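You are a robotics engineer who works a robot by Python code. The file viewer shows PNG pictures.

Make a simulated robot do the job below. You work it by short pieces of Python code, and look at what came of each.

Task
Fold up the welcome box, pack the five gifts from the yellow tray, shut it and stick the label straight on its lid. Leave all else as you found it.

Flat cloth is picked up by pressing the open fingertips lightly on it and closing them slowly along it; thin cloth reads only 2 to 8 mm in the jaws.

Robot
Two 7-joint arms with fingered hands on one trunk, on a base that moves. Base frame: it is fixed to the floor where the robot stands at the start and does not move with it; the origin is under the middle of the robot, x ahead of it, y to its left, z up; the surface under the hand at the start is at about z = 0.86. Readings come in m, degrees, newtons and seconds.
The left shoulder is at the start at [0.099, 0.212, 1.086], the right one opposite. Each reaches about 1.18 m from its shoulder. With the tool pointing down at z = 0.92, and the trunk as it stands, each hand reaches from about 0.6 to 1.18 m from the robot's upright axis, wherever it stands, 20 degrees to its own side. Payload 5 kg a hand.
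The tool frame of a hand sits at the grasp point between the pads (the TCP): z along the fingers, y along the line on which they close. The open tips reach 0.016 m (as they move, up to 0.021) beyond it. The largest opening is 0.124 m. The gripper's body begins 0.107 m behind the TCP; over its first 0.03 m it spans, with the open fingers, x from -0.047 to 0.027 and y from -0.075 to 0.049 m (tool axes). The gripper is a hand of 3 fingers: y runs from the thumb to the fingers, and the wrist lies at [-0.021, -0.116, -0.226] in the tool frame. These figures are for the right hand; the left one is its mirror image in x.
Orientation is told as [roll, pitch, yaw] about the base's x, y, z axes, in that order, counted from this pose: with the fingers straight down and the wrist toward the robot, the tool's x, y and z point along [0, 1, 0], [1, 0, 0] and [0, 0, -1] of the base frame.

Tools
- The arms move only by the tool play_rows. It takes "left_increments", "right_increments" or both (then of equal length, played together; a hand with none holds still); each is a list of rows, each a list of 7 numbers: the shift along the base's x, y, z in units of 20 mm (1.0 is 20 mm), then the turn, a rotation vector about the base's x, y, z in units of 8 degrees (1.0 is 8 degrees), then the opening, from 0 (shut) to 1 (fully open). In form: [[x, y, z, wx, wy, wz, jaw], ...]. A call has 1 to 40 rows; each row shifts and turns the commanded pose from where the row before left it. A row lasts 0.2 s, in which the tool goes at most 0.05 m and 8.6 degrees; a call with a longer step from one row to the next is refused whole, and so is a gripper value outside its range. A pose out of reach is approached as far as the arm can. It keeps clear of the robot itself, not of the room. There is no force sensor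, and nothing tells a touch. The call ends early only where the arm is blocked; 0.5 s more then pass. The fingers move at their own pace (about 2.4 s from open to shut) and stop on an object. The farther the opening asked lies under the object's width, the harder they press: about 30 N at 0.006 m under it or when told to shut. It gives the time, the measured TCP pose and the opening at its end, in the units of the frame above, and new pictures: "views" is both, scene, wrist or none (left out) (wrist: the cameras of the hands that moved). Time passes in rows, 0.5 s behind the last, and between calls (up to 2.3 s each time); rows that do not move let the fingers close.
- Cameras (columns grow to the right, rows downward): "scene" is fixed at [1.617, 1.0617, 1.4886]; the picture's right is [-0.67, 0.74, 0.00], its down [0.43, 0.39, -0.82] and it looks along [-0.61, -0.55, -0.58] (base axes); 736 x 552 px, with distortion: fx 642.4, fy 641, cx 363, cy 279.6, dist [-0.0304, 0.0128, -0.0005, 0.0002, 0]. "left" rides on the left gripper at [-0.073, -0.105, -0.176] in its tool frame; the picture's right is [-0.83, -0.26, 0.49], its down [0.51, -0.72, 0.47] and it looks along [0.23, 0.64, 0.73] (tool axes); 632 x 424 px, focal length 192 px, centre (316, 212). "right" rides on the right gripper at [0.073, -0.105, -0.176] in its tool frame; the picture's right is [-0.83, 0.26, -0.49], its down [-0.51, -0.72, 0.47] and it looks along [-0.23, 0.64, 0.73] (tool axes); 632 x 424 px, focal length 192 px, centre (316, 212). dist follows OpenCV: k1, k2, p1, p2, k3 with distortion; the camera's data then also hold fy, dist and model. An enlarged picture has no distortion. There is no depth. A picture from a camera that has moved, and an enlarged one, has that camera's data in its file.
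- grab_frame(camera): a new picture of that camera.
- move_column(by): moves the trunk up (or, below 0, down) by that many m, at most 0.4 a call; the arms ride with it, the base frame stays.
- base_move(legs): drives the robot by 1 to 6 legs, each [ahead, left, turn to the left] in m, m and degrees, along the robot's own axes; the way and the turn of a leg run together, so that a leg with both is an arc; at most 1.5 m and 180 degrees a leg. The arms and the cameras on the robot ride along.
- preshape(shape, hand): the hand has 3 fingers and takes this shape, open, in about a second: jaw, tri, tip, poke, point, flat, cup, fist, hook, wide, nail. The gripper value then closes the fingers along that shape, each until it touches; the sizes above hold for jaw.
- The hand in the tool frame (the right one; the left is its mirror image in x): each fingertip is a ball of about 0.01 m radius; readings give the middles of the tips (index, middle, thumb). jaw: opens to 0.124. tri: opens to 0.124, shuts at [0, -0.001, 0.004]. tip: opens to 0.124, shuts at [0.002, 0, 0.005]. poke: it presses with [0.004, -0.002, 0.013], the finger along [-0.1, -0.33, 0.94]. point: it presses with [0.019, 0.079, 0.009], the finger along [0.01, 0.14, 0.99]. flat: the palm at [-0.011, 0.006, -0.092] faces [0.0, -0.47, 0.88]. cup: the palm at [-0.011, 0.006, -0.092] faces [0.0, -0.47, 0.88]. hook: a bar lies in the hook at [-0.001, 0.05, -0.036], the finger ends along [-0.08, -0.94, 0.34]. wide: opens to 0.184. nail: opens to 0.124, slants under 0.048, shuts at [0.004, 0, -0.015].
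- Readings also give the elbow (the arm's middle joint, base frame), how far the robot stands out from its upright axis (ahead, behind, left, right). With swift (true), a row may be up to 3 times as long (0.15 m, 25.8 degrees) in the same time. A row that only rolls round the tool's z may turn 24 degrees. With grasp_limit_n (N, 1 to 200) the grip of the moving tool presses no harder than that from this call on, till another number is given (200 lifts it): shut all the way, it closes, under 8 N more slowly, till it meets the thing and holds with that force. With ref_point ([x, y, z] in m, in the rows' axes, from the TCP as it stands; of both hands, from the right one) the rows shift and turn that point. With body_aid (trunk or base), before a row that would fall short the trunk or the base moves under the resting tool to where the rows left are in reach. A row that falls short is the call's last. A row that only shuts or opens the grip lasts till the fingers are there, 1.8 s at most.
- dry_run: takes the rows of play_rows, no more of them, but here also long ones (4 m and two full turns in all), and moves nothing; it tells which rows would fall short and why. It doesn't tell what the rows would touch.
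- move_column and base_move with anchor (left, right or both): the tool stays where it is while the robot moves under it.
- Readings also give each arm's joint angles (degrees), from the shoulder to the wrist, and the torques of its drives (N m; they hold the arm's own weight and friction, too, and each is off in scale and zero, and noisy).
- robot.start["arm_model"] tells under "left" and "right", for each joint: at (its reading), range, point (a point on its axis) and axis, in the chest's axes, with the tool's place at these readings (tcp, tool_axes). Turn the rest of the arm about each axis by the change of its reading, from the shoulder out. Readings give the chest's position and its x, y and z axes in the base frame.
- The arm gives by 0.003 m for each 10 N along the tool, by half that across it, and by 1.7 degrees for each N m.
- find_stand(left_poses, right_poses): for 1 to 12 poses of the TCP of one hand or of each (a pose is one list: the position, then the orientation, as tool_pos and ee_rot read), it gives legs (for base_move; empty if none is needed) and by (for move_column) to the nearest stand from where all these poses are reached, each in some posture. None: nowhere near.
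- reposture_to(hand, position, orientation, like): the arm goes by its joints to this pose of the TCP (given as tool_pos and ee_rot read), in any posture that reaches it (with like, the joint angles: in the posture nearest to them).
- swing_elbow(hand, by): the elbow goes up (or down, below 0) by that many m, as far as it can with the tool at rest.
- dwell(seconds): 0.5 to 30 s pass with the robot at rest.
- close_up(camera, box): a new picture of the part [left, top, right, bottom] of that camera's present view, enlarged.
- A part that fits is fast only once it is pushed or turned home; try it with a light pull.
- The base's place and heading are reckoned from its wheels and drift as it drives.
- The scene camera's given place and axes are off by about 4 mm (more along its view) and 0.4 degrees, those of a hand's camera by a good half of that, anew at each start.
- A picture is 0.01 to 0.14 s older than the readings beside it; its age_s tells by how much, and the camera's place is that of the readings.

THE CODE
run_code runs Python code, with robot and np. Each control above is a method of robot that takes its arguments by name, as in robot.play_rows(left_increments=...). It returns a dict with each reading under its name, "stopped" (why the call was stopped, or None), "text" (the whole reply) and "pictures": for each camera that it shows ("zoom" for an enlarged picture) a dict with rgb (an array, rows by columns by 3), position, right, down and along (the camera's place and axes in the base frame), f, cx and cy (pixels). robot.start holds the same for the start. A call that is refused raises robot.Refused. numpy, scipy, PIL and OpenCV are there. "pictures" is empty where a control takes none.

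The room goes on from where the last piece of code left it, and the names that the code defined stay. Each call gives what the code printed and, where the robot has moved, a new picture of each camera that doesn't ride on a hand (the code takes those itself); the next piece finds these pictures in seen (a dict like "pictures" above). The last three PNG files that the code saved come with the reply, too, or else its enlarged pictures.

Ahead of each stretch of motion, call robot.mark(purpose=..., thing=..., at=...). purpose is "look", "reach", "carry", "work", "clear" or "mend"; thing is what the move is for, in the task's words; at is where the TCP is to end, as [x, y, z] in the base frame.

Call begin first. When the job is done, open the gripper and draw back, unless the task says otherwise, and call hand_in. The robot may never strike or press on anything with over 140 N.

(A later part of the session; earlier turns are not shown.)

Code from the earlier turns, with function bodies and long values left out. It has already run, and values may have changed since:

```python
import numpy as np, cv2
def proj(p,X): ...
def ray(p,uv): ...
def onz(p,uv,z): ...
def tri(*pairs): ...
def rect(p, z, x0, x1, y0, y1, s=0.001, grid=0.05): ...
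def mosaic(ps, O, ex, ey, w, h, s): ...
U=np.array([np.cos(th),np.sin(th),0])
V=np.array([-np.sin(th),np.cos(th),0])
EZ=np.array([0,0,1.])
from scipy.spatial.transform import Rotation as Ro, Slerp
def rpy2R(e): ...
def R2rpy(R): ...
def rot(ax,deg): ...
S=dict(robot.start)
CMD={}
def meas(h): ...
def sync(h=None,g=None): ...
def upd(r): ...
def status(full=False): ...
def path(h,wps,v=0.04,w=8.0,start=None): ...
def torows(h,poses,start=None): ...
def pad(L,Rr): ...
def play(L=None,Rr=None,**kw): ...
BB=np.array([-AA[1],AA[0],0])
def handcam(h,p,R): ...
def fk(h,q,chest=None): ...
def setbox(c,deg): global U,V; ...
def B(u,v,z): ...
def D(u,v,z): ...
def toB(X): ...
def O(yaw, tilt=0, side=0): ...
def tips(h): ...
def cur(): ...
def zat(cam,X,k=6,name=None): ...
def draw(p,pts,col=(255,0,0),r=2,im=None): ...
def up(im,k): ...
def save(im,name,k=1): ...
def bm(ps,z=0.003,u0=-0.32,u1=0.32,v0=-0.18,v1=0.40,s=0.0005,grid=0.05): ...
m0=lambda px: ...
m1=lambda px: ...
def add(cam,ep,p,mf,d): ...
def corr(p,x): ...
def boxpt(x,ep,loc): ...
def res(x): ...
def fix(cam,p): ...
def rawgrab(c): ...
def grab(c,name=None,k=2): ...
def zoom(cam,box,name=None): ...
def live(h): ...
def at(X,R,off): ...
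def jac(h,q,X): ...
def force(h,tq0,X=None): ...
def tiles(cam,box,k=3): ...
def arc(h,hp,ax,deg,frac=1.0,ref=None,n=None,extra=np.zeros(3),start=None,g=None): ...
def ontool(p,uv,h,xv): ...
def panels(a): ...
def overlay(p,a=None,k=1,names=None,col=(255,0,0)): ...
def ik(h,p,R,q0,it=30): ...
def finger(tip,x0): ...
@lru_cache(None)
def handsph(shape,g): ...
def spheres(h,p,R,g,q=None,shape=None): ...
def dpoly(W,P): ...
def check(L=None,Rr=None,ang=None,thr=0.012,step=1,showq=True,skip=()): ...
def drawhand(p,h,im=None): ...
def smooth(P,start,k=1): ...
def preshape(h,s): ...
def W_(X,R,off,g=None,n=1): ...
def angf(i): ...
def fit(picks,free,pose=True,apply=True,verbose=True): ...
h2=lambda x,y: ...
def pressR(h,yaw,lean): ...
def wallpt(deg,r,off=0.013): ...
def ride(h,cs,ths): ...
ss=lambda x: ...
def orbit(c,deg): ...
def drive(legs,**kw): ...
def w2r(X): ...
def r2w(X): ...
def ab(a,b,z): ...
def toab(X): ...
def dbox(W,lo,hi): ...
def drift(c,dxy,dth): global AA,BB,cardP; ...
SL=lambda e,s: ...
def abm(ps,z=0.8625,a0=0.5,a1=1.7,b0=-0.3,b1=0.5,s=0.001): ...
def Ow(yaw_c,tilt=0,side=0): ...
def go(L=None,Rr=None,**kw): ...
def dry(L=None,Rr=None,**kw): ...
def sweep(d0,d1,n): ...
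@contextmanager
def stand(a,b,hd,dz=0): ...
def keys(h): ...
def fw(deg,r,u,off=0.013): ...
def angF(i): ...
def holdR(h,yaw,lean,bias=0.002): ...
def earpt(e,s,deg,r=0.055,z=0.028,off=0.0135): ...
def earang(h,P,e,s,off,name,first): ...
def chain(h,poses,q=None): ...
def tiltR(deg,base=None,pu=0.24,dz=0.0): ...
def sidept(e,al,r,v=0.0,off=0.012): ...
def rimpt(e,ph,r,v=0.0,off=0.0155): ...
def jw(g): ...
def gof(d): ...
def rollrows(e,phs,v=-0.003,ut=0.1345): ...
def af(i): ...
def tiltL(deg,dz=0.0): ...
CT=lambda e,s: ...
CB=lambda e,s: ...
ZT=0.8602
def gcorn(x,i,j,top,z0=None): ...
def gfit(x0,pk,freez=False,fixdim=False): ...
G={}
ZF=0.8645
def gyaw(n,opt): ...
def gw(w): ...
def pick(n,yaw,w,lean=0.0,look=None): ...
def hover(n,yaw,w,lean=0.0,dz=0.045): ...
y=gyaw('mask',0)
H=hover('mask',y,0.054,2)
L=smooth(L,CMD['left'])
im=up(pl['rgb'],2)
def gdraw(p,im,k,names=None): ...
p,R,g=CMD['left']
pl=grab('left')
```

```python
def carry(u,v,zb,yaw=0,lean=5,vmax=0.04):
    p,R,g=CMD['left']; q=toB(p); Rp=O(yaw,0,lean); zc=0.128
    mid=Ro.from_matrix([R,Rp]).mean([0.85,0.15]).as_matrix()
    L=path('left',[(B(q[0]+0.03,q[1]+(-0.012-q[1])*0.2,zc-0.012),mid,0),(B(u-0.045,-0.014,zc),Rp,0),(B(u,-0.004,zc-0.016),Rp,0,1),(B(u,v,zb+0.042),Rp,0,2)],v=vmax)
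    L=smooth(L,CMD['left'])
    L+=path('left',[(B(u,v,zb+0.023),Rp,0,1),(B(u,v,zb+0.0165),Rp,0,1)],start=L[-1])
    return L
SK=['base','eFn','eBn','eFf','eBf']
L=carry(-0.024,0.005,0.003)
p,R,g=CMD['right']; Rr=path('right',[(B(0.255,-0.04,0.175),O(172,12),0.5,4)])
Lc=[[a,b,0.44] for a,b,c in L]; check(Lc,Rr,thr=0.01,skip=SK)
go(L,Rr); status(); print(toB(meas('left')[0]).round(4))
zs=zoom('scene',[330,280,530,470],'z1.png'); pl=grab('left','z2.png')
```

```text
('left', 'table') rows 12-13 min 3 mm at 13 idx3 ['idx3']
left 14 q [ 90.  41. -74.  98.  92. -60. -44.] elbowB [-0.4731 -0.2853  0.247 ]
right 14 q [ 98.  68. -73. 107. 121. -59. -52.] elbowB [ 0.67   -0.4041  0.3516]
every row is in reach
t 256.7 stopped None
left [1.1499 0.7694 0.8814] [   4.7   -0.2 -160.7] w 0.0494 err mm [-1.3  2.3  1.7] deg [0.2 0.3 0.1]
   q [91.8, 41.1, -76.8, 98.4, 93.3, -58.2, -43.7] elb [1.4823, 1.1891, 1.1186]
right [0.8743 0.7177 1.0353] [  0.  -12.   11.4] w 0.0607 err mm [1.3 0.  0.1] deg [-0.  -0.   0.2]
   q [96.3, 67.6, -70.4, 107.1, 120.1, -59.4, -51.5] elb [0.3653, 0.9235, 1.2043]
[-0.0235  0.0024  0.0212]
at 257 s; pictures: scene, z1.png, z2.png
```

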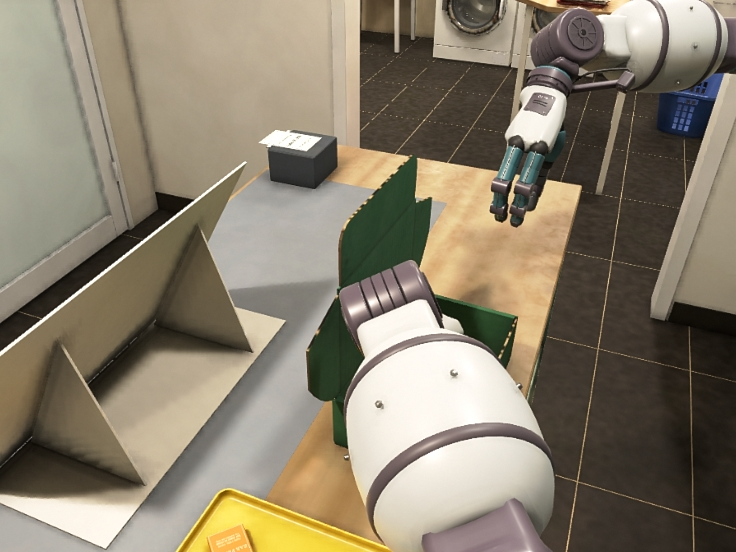

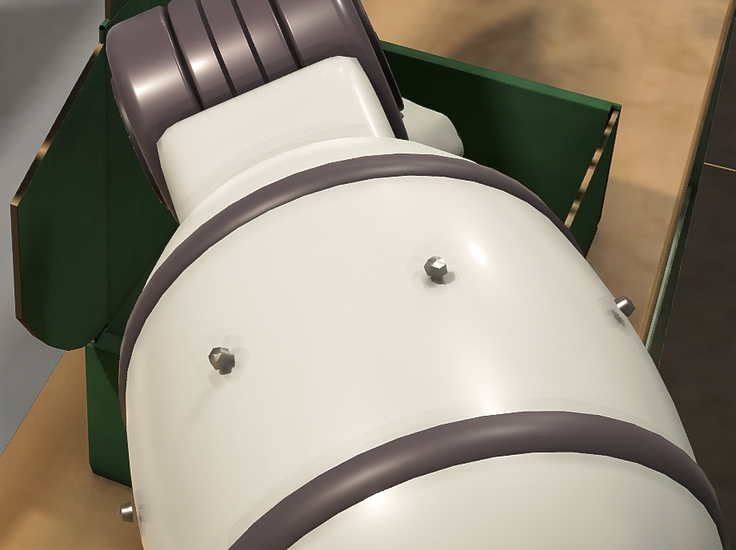

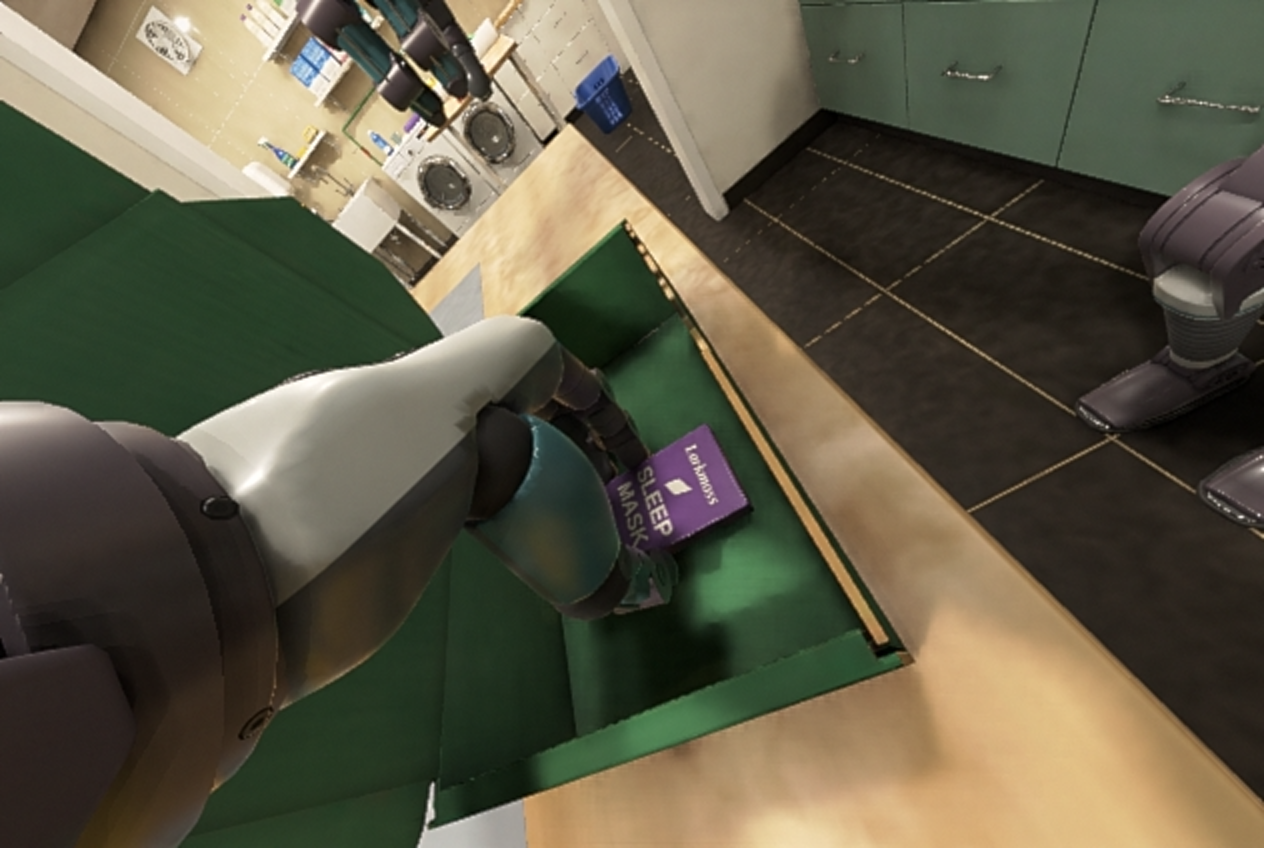

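```python
def leave(w,H,vmax=0.046):
    p,R,g=CMD['left']; q=toB(p); g1=gw(w+0.012)
    L=path('left',[(p,R,g1,1),(p+EZ*0.025,R,g1,1)])
    Rm=Ro.from_matrix([R,H[1]])
    P=path('left',[(B(q[0]-0.004,-0.008,0.10),R,g1),(B(q[0]-0.04,-0.016,0.132),R,H[2],1),(B(-0.20,-0.016,0.132),Rm.mean([0.8,0.2]).as_matrix(),H[2]),(H[0]+EZ*0.035,H[1],H[2]),H+(1,)],v=vmax,start=L[-1])
    return L+smooth(P,L[-1])
Z0=ZF
for n in('soak','pink'): G[n][0]-=0.004
y=gyaw('soak',0); H=hover('soak',y,0.053,0)
L=leave(0.054,H); check(L,None,thr=0.01,skip=SK)
robot.mark(purpose='reach',thing='foot soak (gift)',at=(H[0]-EZ*0.045).tolist())
go(L); status()
pl=grab('left'); save(gdraw(pl,up(pl['rgb'],2),2),'o1.png'); zs=zoom('scene',[330,280,530,470],'z1.png')
```

```text
('left', 'table') rows 0-0 min 3 mm at 0 idx3 ['idx3']
left 17 q [  98.   55.  -73.   58.  110. -109. -123.] elbowB [-0.5562 -0.3471  0.3199]
every row is in reach
t 261.7 stopped None
left [1.6114 0.9282 0.9223] [ -0.2   0.1 161.5] w 0.0788 err mm [-0.1  1.5 -0.7] deg [ 0.2 -0.2 -0.2]
   q [96.4, 54.7, -71.0, 58.0, 109.3, -109.1, -122.8] elb [1.5391, 1.2797, 1.1771]
right [0.874  0.7179 1.0354] [  0.  -12.   11.4] w 0.0607 err mm [1.  0.2 0.2] deg [-0.  -0.   0.2]
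   q [96.3, 67.6, -70.4, 107.1, 120.1, -59.4, -51.5] elb [0.3648, 0.9244, 1.2051]
at 262 s; pictures: scene, o1.png, z1.png
```

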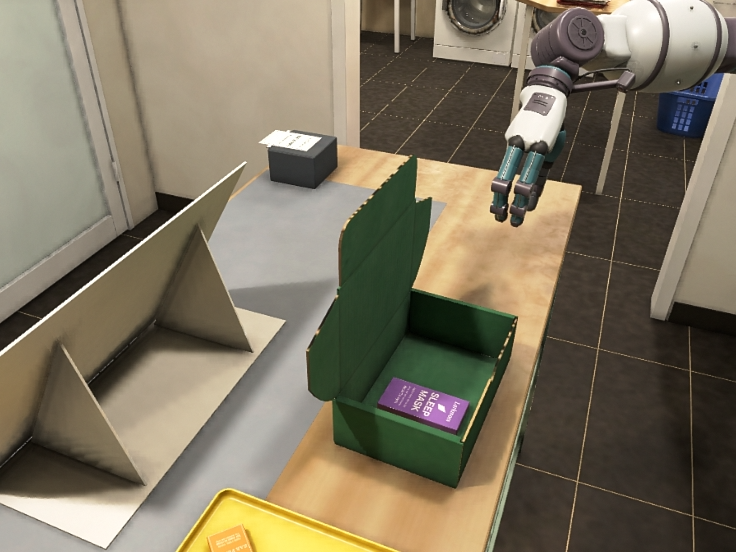

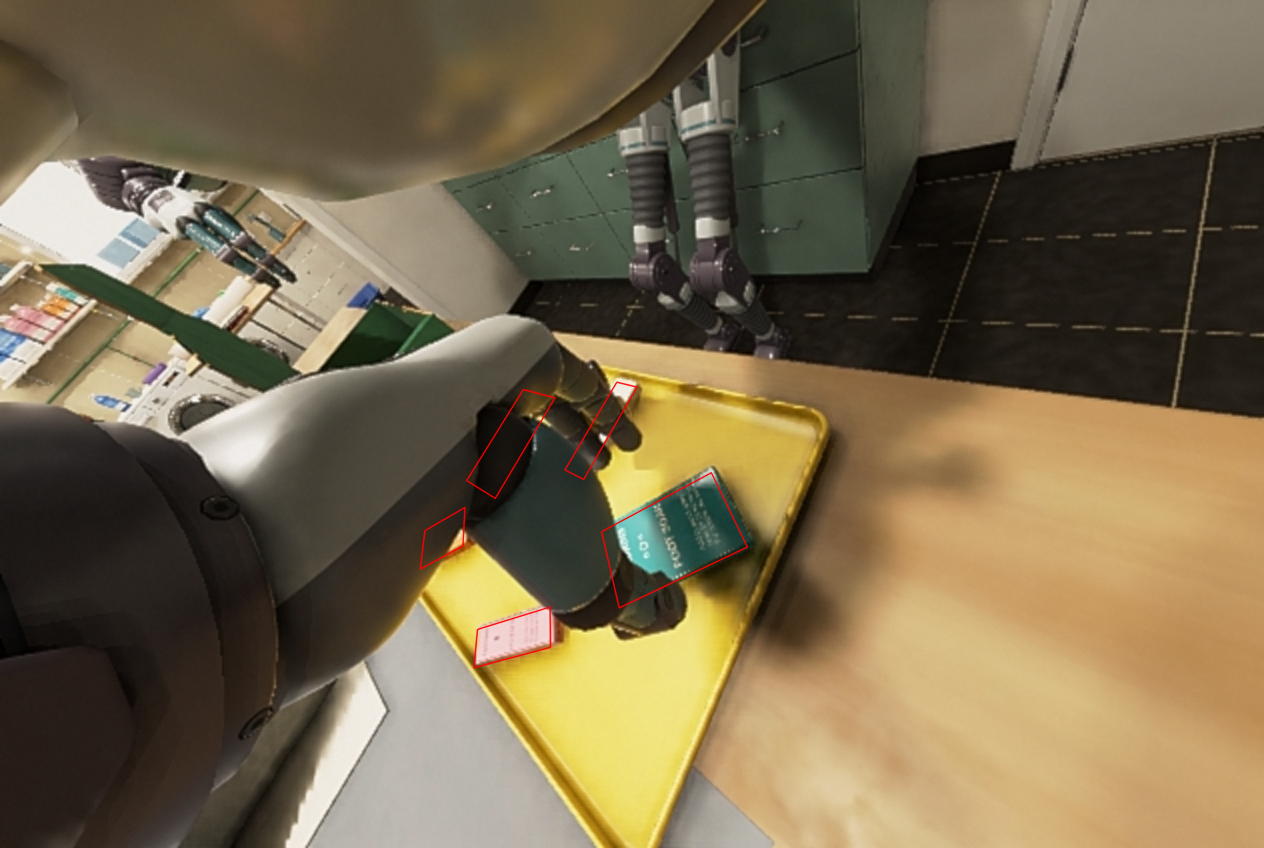

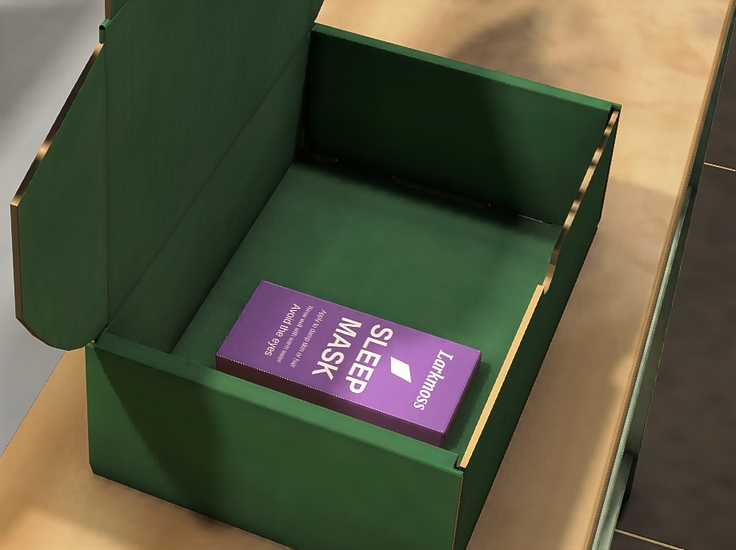

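```python
Pm=np.array([toB(onz(zs,np.array(q,float),ZT+0.0148)) for q in[(263,280),(482,350),(444,434),(215,355)]]); print(Pm.round(4),Pm.mean(0).round(4))
e=pick('soak',y,0.053,0)
p,R,g=CMD['left']
robot.mark(purpose='carry',thing='foot soak (gift)',at=B(-0.024,0.005,0.03).tolist())
go(path('left',[(p+EZ*0.012,R,0,1),(p+EZ*0.04,R,0,1)])); print(S['left_width'])
pl=grab('left'); save(pl['rgb'],'o1.png',2)
```

```text
[[ 0.0051  0.054   0.0148]
 [ 0.006  -0.0542  0.0148]
 [-0.0489 -0.0543  0.0148]
 [-0.049   0.0548  0.0148]] [-0.0217  0.0001  0.0148]
every row is in reach
width 0.0566 tips z [0.0099 0.0112 0.0122] tcp err [-2.8  1.4  1.4]
every row is in reach
0.0517
at 264 s; pictures: scene, o1.png
```

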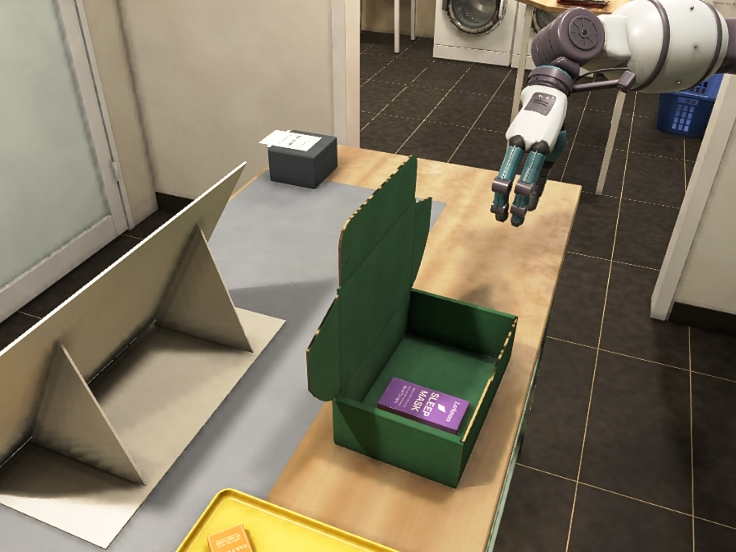

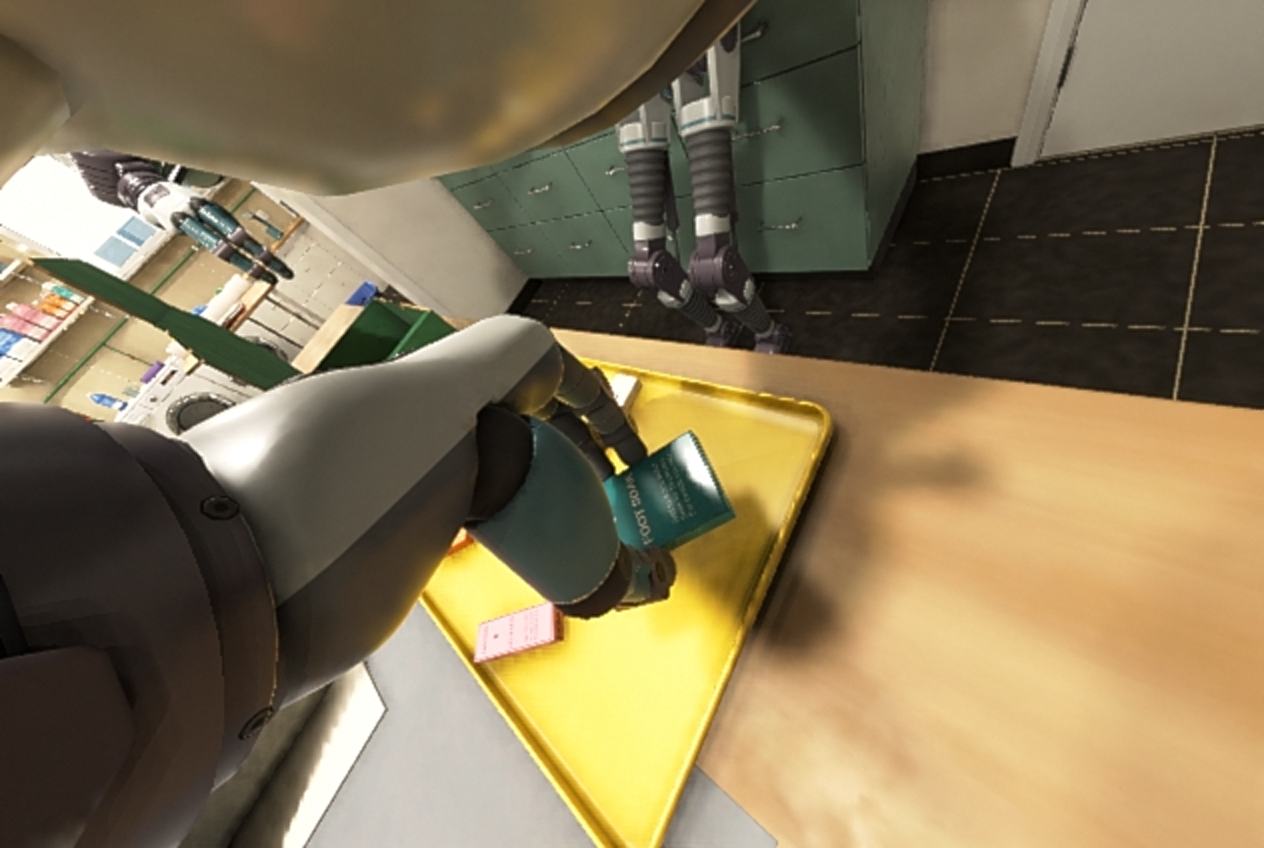

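```python
L=carry(-0.024,0.007,0.0145,lean=4)
check([[a,b,0.44] for a,b,c in L],None,thr=0.008,skip=SK)
go(L); print(S['left_width'],toB(meas('left')[0]).round(4))
if S['left_width']>0.04:
    G['buffer'][0]-=0.0015
    y=gyaw('buffer',0); H=hover('buffer',y,0.024,2)
    L=leave(0.053,H); check(L,None,thr=0.008,skip=SK)
    robot.mark(purpose='reach',thing='nail buffer (gift)',at=(H[0]-EZ*0.045).tolist())
    go(L); status()
pl=grab('left'); save(gdraw(pl,up(pl['rgb'],2),2,['buffer','plugs','pink']),'o1.png'); zs=zoom('scene',[330,280,530,470],'z1.png')
```

```text
left 19 q [ 92.  40. -75.  98.  94. -61. -44.] elbowB [-0.4719 -0.2807  0.2548]
every row is in reach
0.0514 [-0.0258  0.0048  0.031 ]
left 15 q [ 91.  71. -72.  91. 118. -73. -78.] elbowB [-0.624  -0.4642  0.3313]
every row is in reach
t 272.8 stopped None
left [1.4981 0.9434 0.9236] [   1.8    0.2 -158.8] w 0.0498 err mm [1.8 3.4 0.6] deg [ 0.3 -0.1  0. ]
   q [88.7, 70.6, -68.9, 90.8, 116.8, -73.9, -77.7] elb [1.5604, 1.4094, 1.1864]
right [0.8746 0.7178 1.0354] [  0.  -12.   11.4] w 0.0607 err mm [1.6 0.1 0.2] deg [-0.  -0.   0.2]
   q [97.0, 67.6, -70.8, 107.2, 120.3, -59.4, -51.4] elb [0.3622, 0.923, 1.2037]
at 273 s; pictures: scene, o1.png, z1.png
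```

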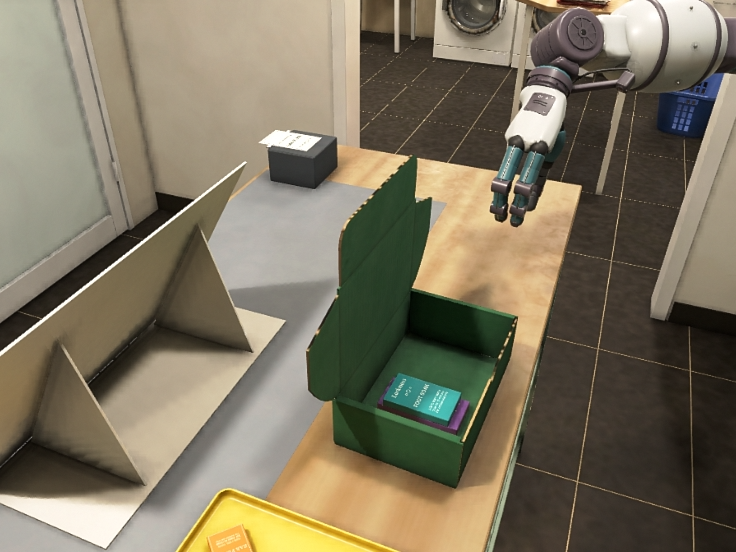

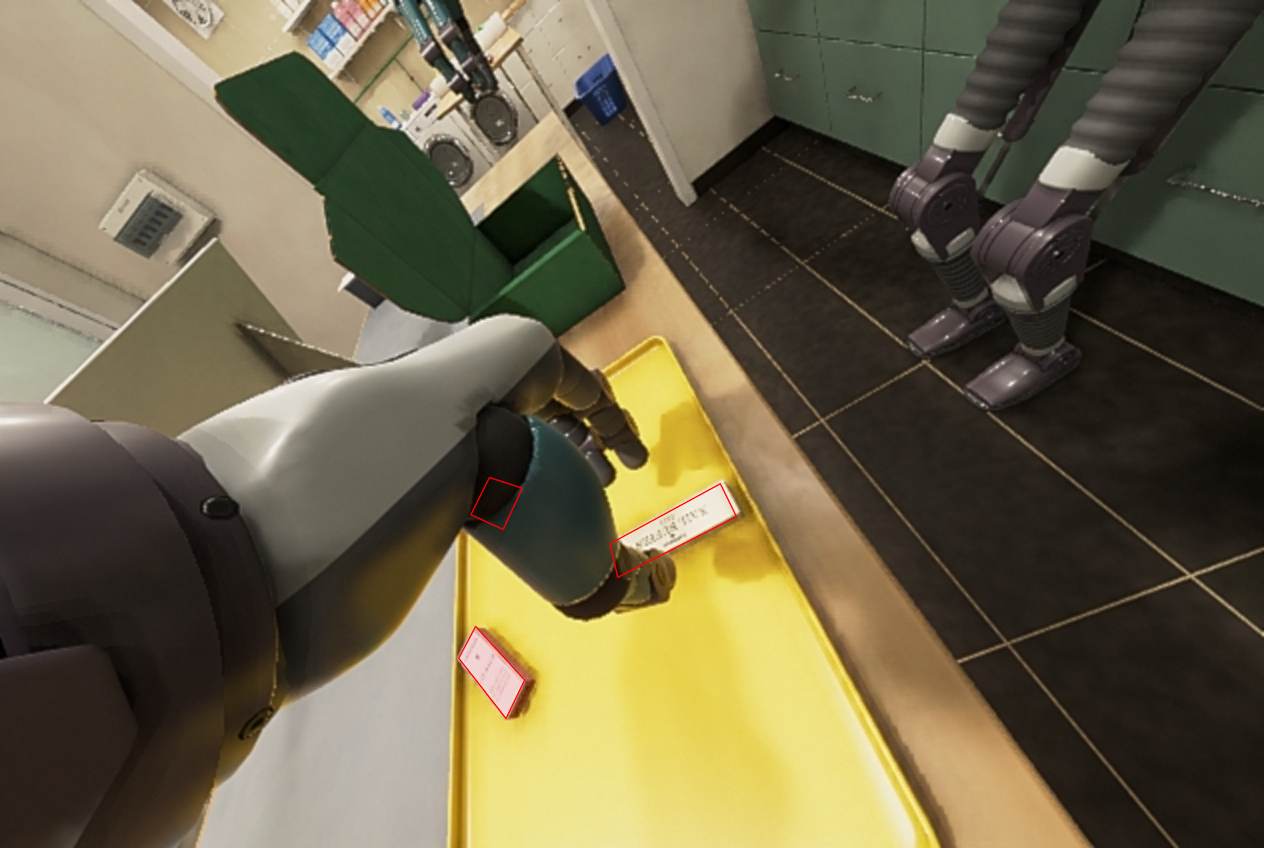

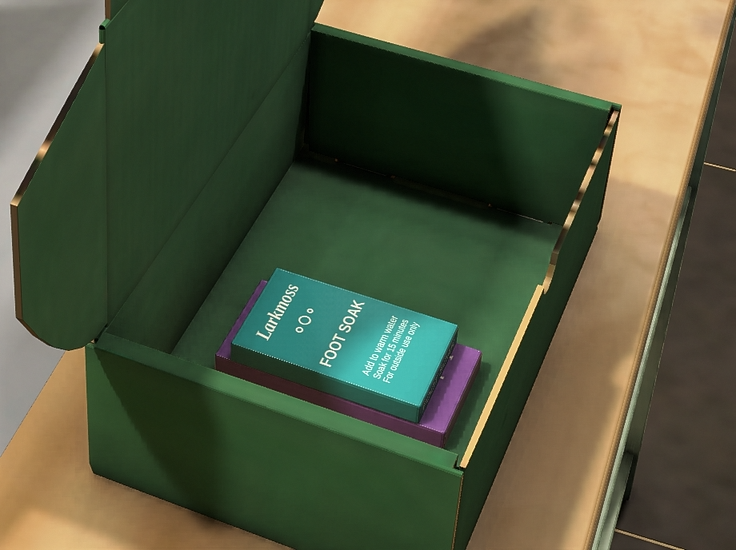

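```python
e=pick('buffer',y,0.024,2)
p,R,g=CMD['left']
def carry(u,v,zb,yaw=0,lean=5,tilt=0,vmax=0.04,lift=False,vin=-0.014):
    p,R,g=CMD['left']; q=toB(p); Rp=O(yaw,tilt,lean); zc=0.128
    L0=path('left',[(p+EZ*0.012,R,0,1)]) if lift else []
    mid=Ro.from_matrix([R,Rp]).mean([0.88,0.12]).as_matrix(); st=L0[-1] if L0 else CMD['left']
    L=path('left',([(p+EZ*0.05,R,0,1)] if lift else [])+[(B(q[0]+0.03,q[1]+(vin-q[1])*0.2,zc-0.012),mid,0),(B(u-0.045,vin,zc),Rp,0),(B(u,(vin+v)/2,zc-0.016),Rp,0,1),(B(u,v,zb+0.042),Rp,0,2)],v=vmax,start=st)
    L=L0+smooth(L,st)
    L+=path('left',[(B(u,v,zb+0.023),Rp,0,1),(B(u,v,zb+0.0165),Rp,0,1)],start=L[-1])
    return L
if 0.018<S['left_width']<0.03:
    L=carry(0.043,0.004,0.004,lean=5,tilt=6,lift=True)
    check([[a,b,0.2] for a,b,c in L],None,thr=0.006,skip=SK)
    robot.mark(purpose='carry',thing='nail buffer (gift)',at=L[-1][0].tolist())
    go(L); print(S['left_width'],toB(meas('left')[0]).round(4),toB(tips('left')).round(4))
pl=grab('left','o1.png'); zr=zoom('right',[235,130,375,290],'z2.png')
```

```text
every row is in reach
width 0.0281 tips z [0.0114 0.0118 0.0142] tcp err [ 0.8 -1.3  2.3]
('left', 'If') rows 18-19 min 5 mm at 19 idx1 ['idx1']
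('left', 'table') rows 19-19 min 4 mm at 19 th2 ['th2']
left 20 q [ 89.  36. -74.  97.  93. -55. -43.] elbowB [-0.4429 -0.2684  0.2303]
every row is in reach
0.0246 [0.0409 0.0033 0.0228] [[ 0.0603 -0.0048  0.02  ]
 [ 0.0629  0.0192  0.0224]
 [ 0.0216  0.0041  0.0184]]
at 279 s; pictures: scene, o1.png, z2.png
```

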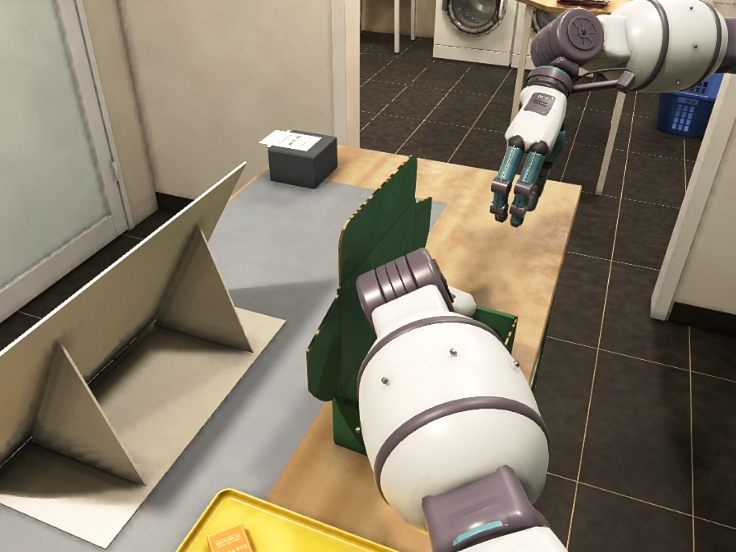

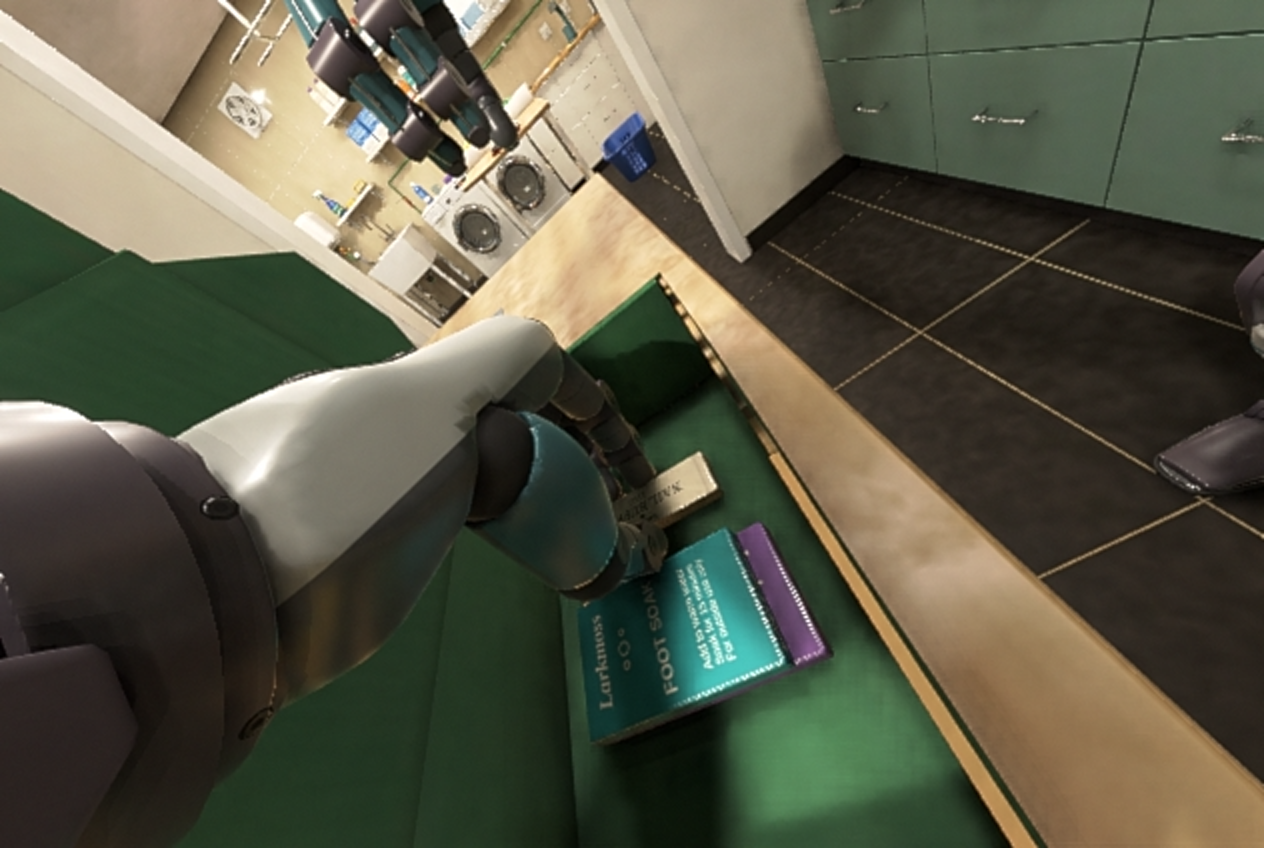

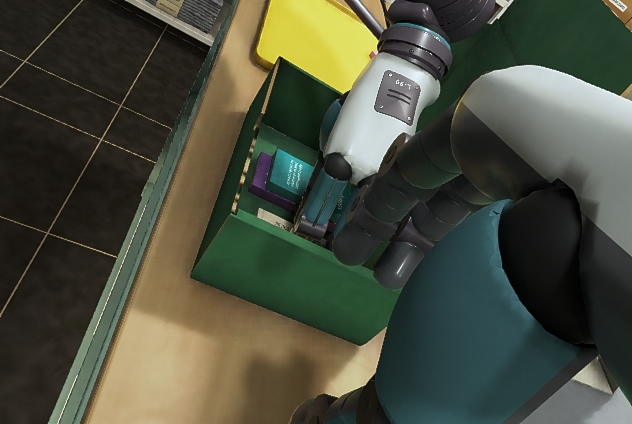

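```python
p,R,g=CMD['left']
L0=path('left',[(p-EZ*0.003+U*0.001,R,0.0,1)])
y=gyaw('plugs',90); H=hover('plugs',y,0.053,0)
sv=CMD['left']; CMD['left']=L0[-1]; L=L0+leave(0.022,H); CMD['left']=sv
check(L,None,thr=0.006,skip=SK)
robot.mark(purpose='reach',thing='ear plugs (gift)',at=(H[0]-EZ*0.045).tolist())
go(L); status()
pl=grab('left'); save(gdraw(pl,up(pl['rgb'],2),2,['plugs','pink']),'o1.png'); zs=zoom('scene',[330,280,530,470],'z1.png')
```

```text
('left', 'table') rows 0-1 min 0 mm at 1 th2 ['th2']
('left', 'Rf') rows 1-2 min 4 mm at 2 idx1 ['idx1']
('left', 'If') rows 1-2 min 1 mm at 1 idx1 ['idx1']
('left', 'dn') rows 13-14 min -2 mm at 14 idx1 ['idx1', 'mid1']
left 19 q [ 94.  58. -73.  89.  88. -52. -15.] elbowB [-0.5726 -0.3728  0.3075]
every row is in reach
t 284.5 stopped None
left [1.4548 0.7643 0.9225] [  -0.2    0.3 -110.3] w 0.0759 err mm [ 1.2  2.3 -0.5] deg [0.4 0.1 0. ]
   q [95.2, 58.3, -74.8, 88.7, 88.8, -51.8, -15.2] elb [1.5458, 1.3056, 1.1729]
right [0.8745 0.7177 1.0354] [  0.  -12.   11.4] w 0.0607 err mm [1.5 0.  0.2] deg [-0.  -0.   0.2]
   q [96.9, 67.6, -70.8, 107.2, 120.3, -59.4, -51.5] elb [0.3622, 0.923, 1.2037]
at 285 s; pictures: scene, o1.png, z1.png
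```

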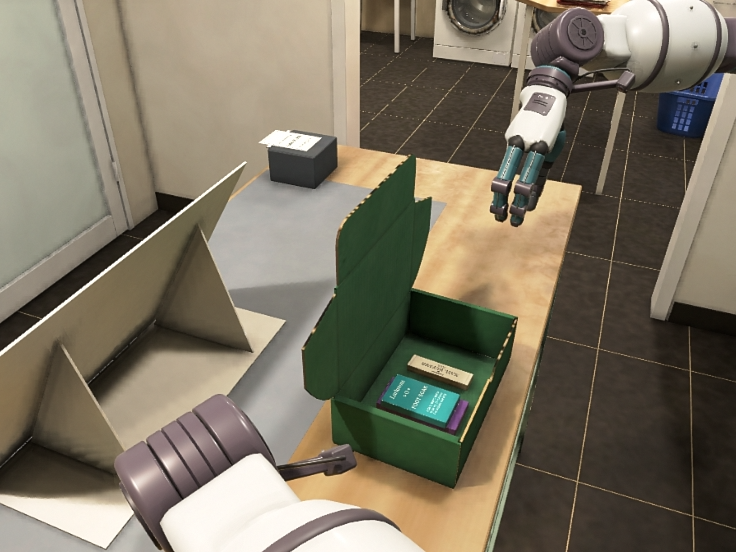

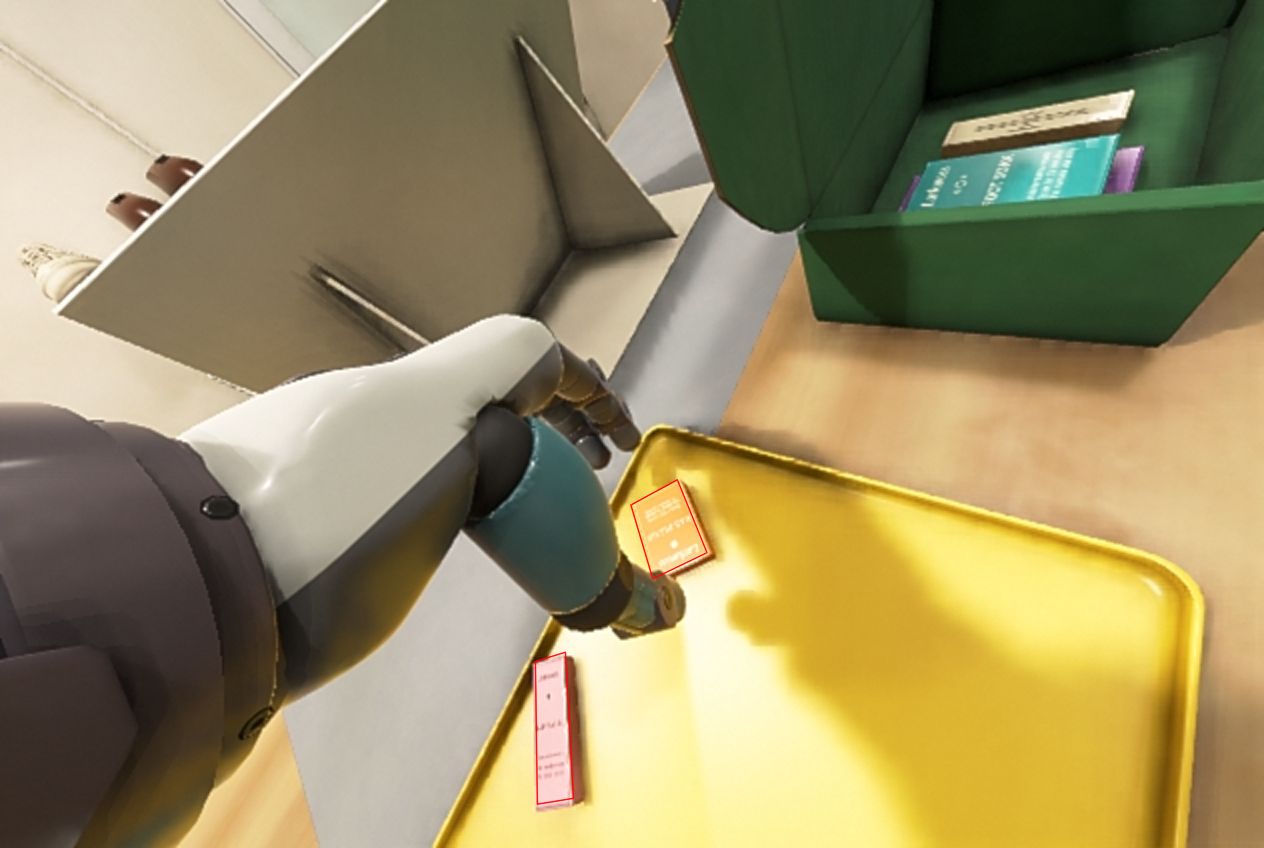

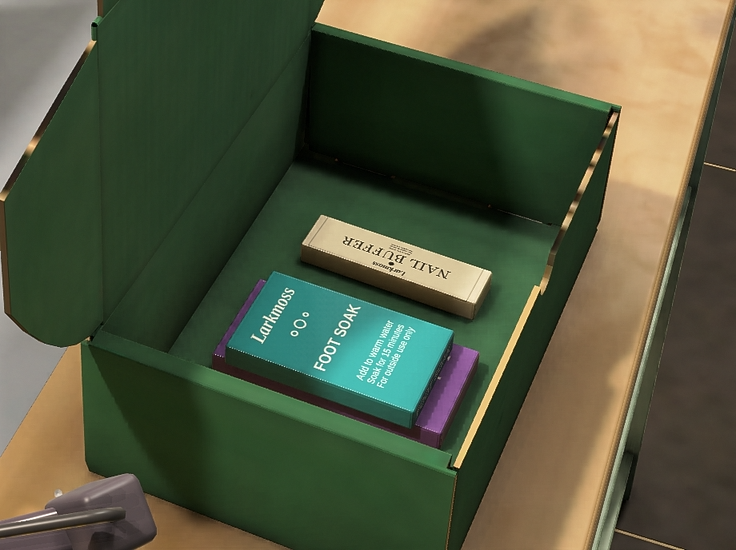

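```python
Pb=np.array([toB(onz(zs,np.array(q,float),ZT+0.0145)) for q in[(322,215),(493,271),(475,304),(302,247)]]); print(Pb.mean(0).round(4))
Ps=np.array([toB(onz(zs,np.array(q,float),ZT+0.026)) for q in[(271,271),(454,331),(413,414),(226,345)]]); print(Ps.mean(0).round(4))
G['plugs'][:2]+=[-0.001,0.001]
e=pick('plugs',y,0.053,0)
def carry2(u,v,zb,lean=4,tilt=0):
    p,R,g=CMD['left']; q=toB(p); Rp=O(0,tilt,lean); Rm=Ro.from_matrix([R,Rp])
    L0=path('left',[(p+EZ*0.012,R,0,1)]); st=L0[-1]
    L=path('left',[(p+EZ*0.05-V*0.005,R,0,1),(B(min(q[0]*0.6-0.11,-0.265),0.015,0.115),Rm.mean([0.35,0.65]).as_matrix(),0),(B(-0.19,-0.016,0.132),Rp,0),(B(u-0.045,-0.014,0.132),Rp,0),(B(u,(v-0.014)/2,0.114),Rp,0,1),(B(u,v,zb+0.042),Rp,0,2)],v=0.042,start=st)
    L=L0+smooth(L,st)
    return L+path('left',[(B(u,v,zb+0.022),Rp,0,1),(B(u,v,zb+0.0155),Rp,0,1)],start=L[-1])
L=carry2(-0.027,0.004,0.026)
check([[a,b,0.44] for a,b,c in L],None,thr=0.012,skip=SK); dry(L)
```

```text
[0.0467 0.0015 0.0145]
[-0.0256  0.0037  0.026 ]
every row is in reach
width 0.0526 tips z [0.0108 0.011  0.0129] tcp err [-0.3 -2.6  2.1]
left 19 q [ 94.  41. -77.  98.  95. -60. -43.] elbowB [-0.4779 -0.2802  0.2684]
every row is in reach
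at 286 s; pictures: scene
```

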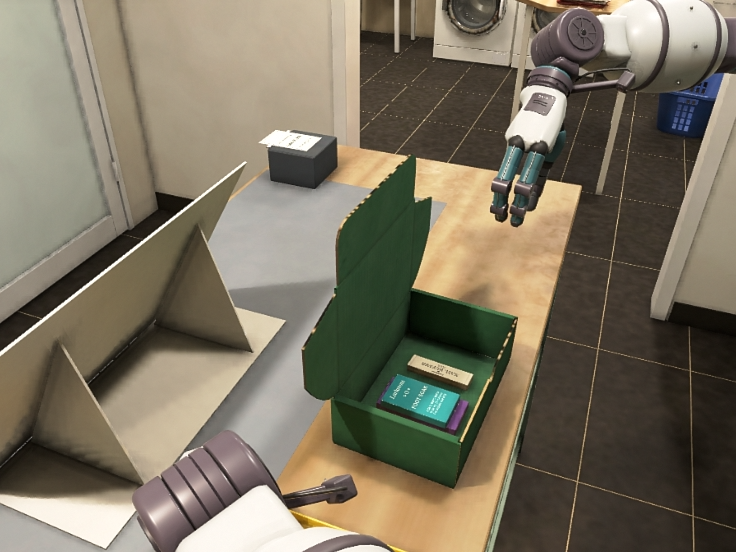

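```python
robot.mark(purpose='carry',thing='ear plugs (gift)',at=L[-1][0].tolist())
go(L); print(S['left_width'],toB(meas('left')[0]).round(4))
G['pink'][:2]=[1.7125,0.1515]
y=-45; H=hover('pink',y,0.018,3)
def leave2(w,H):
    p,R,g=CMD['left']; q=toB(p); g1=gw(w+0.012)
    L=path('left',[(p,R,g1,1),(p+EZ*0.025,R,g1,1)]); Rm=Ro.from_matrix([R,H[1]])
    P=path('left',[(B(q[0]-0.004,-0.008,0.105),R,g1),(B(q[0]-0.04,-0.016,0.132),R,H[2],1),(B(-0.24,-0.012,0.13),Rm.mean([0.85,0.15]).as_matrix(),H[2]),(H[0]+EZ*0.03,H[1],H[2]),H+(1,)],v=0.046,start=L[-1])
    return L+smooth(P,L[-1])
L=leave2(0.053,H); check(L,None,thr=0.012,skip=SK); dry(L+path('left',[(H[0]-EZ*0.045,H[1])],start=L[-1]))
pl=grab('left','o1.png')
```

```text
every row is in reach
0.0491 [-0.0292  0.0032  0.0432]
left 15 q [ 104.   34.  -75.   29.  105. -112. -136.] elbowB [-0.4301 -0.2295  0.329 ]
every row is in reach
at 290 s; pictures: scene, o1.png
```

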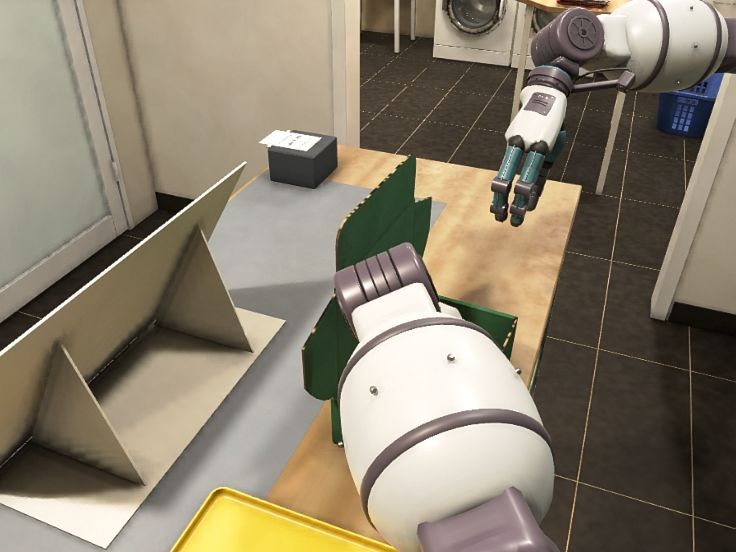

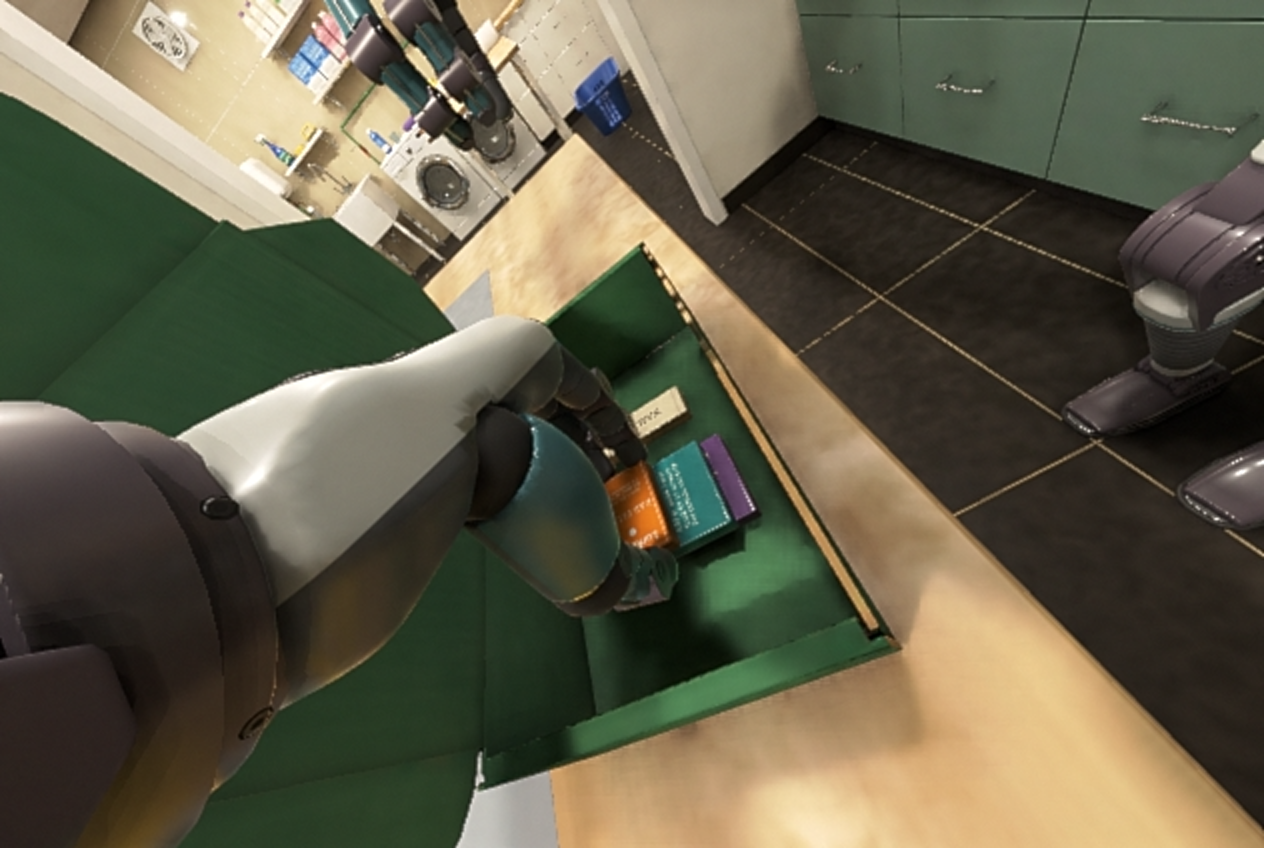

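```python
robot.mark(purpose='reach',thing='pink gift',at=(H[0]-EZ*0.045).tolist())
go(L); status()
pl=grab('left'); zl=zoom('left',[290,225,400,320]); save(gdraw(zl,up(zl['rgb'],2),2,['pink']),'o1.png'); zs=zoom('scene',[330,280,530,470],'z1.png')
gr=zoom('right',[265,105,345,175]); 
```

```text
every row is in reach
t 295.5 stopped None
left [1.5837 0.7997 0.9207] [  3.    0.2 157.5] w 0.0444 err mm [ 1.   1.6 -2.3] deg [-0.1 -0.2  0. ]
   q [103.3, 34.8, -74.3, 30.2, 104.8, -111.5, -135.5] elb [1.459, 1.1253, 1.1864]
right [0.8746 0.7174 1.0351] [  0.  -12.   11.4] w 0.0607 err mm [ 1.6 -0.3 -0.1] deg [-0.  -0.   0.2]
   q [96.8, 67.6, -70.9, 107.1, 120.3, -59.3, -51.6] elb [0.3615, 0.9204, 1.2054]
at 295 s; pictures: scene, o1.png, z1.png
```

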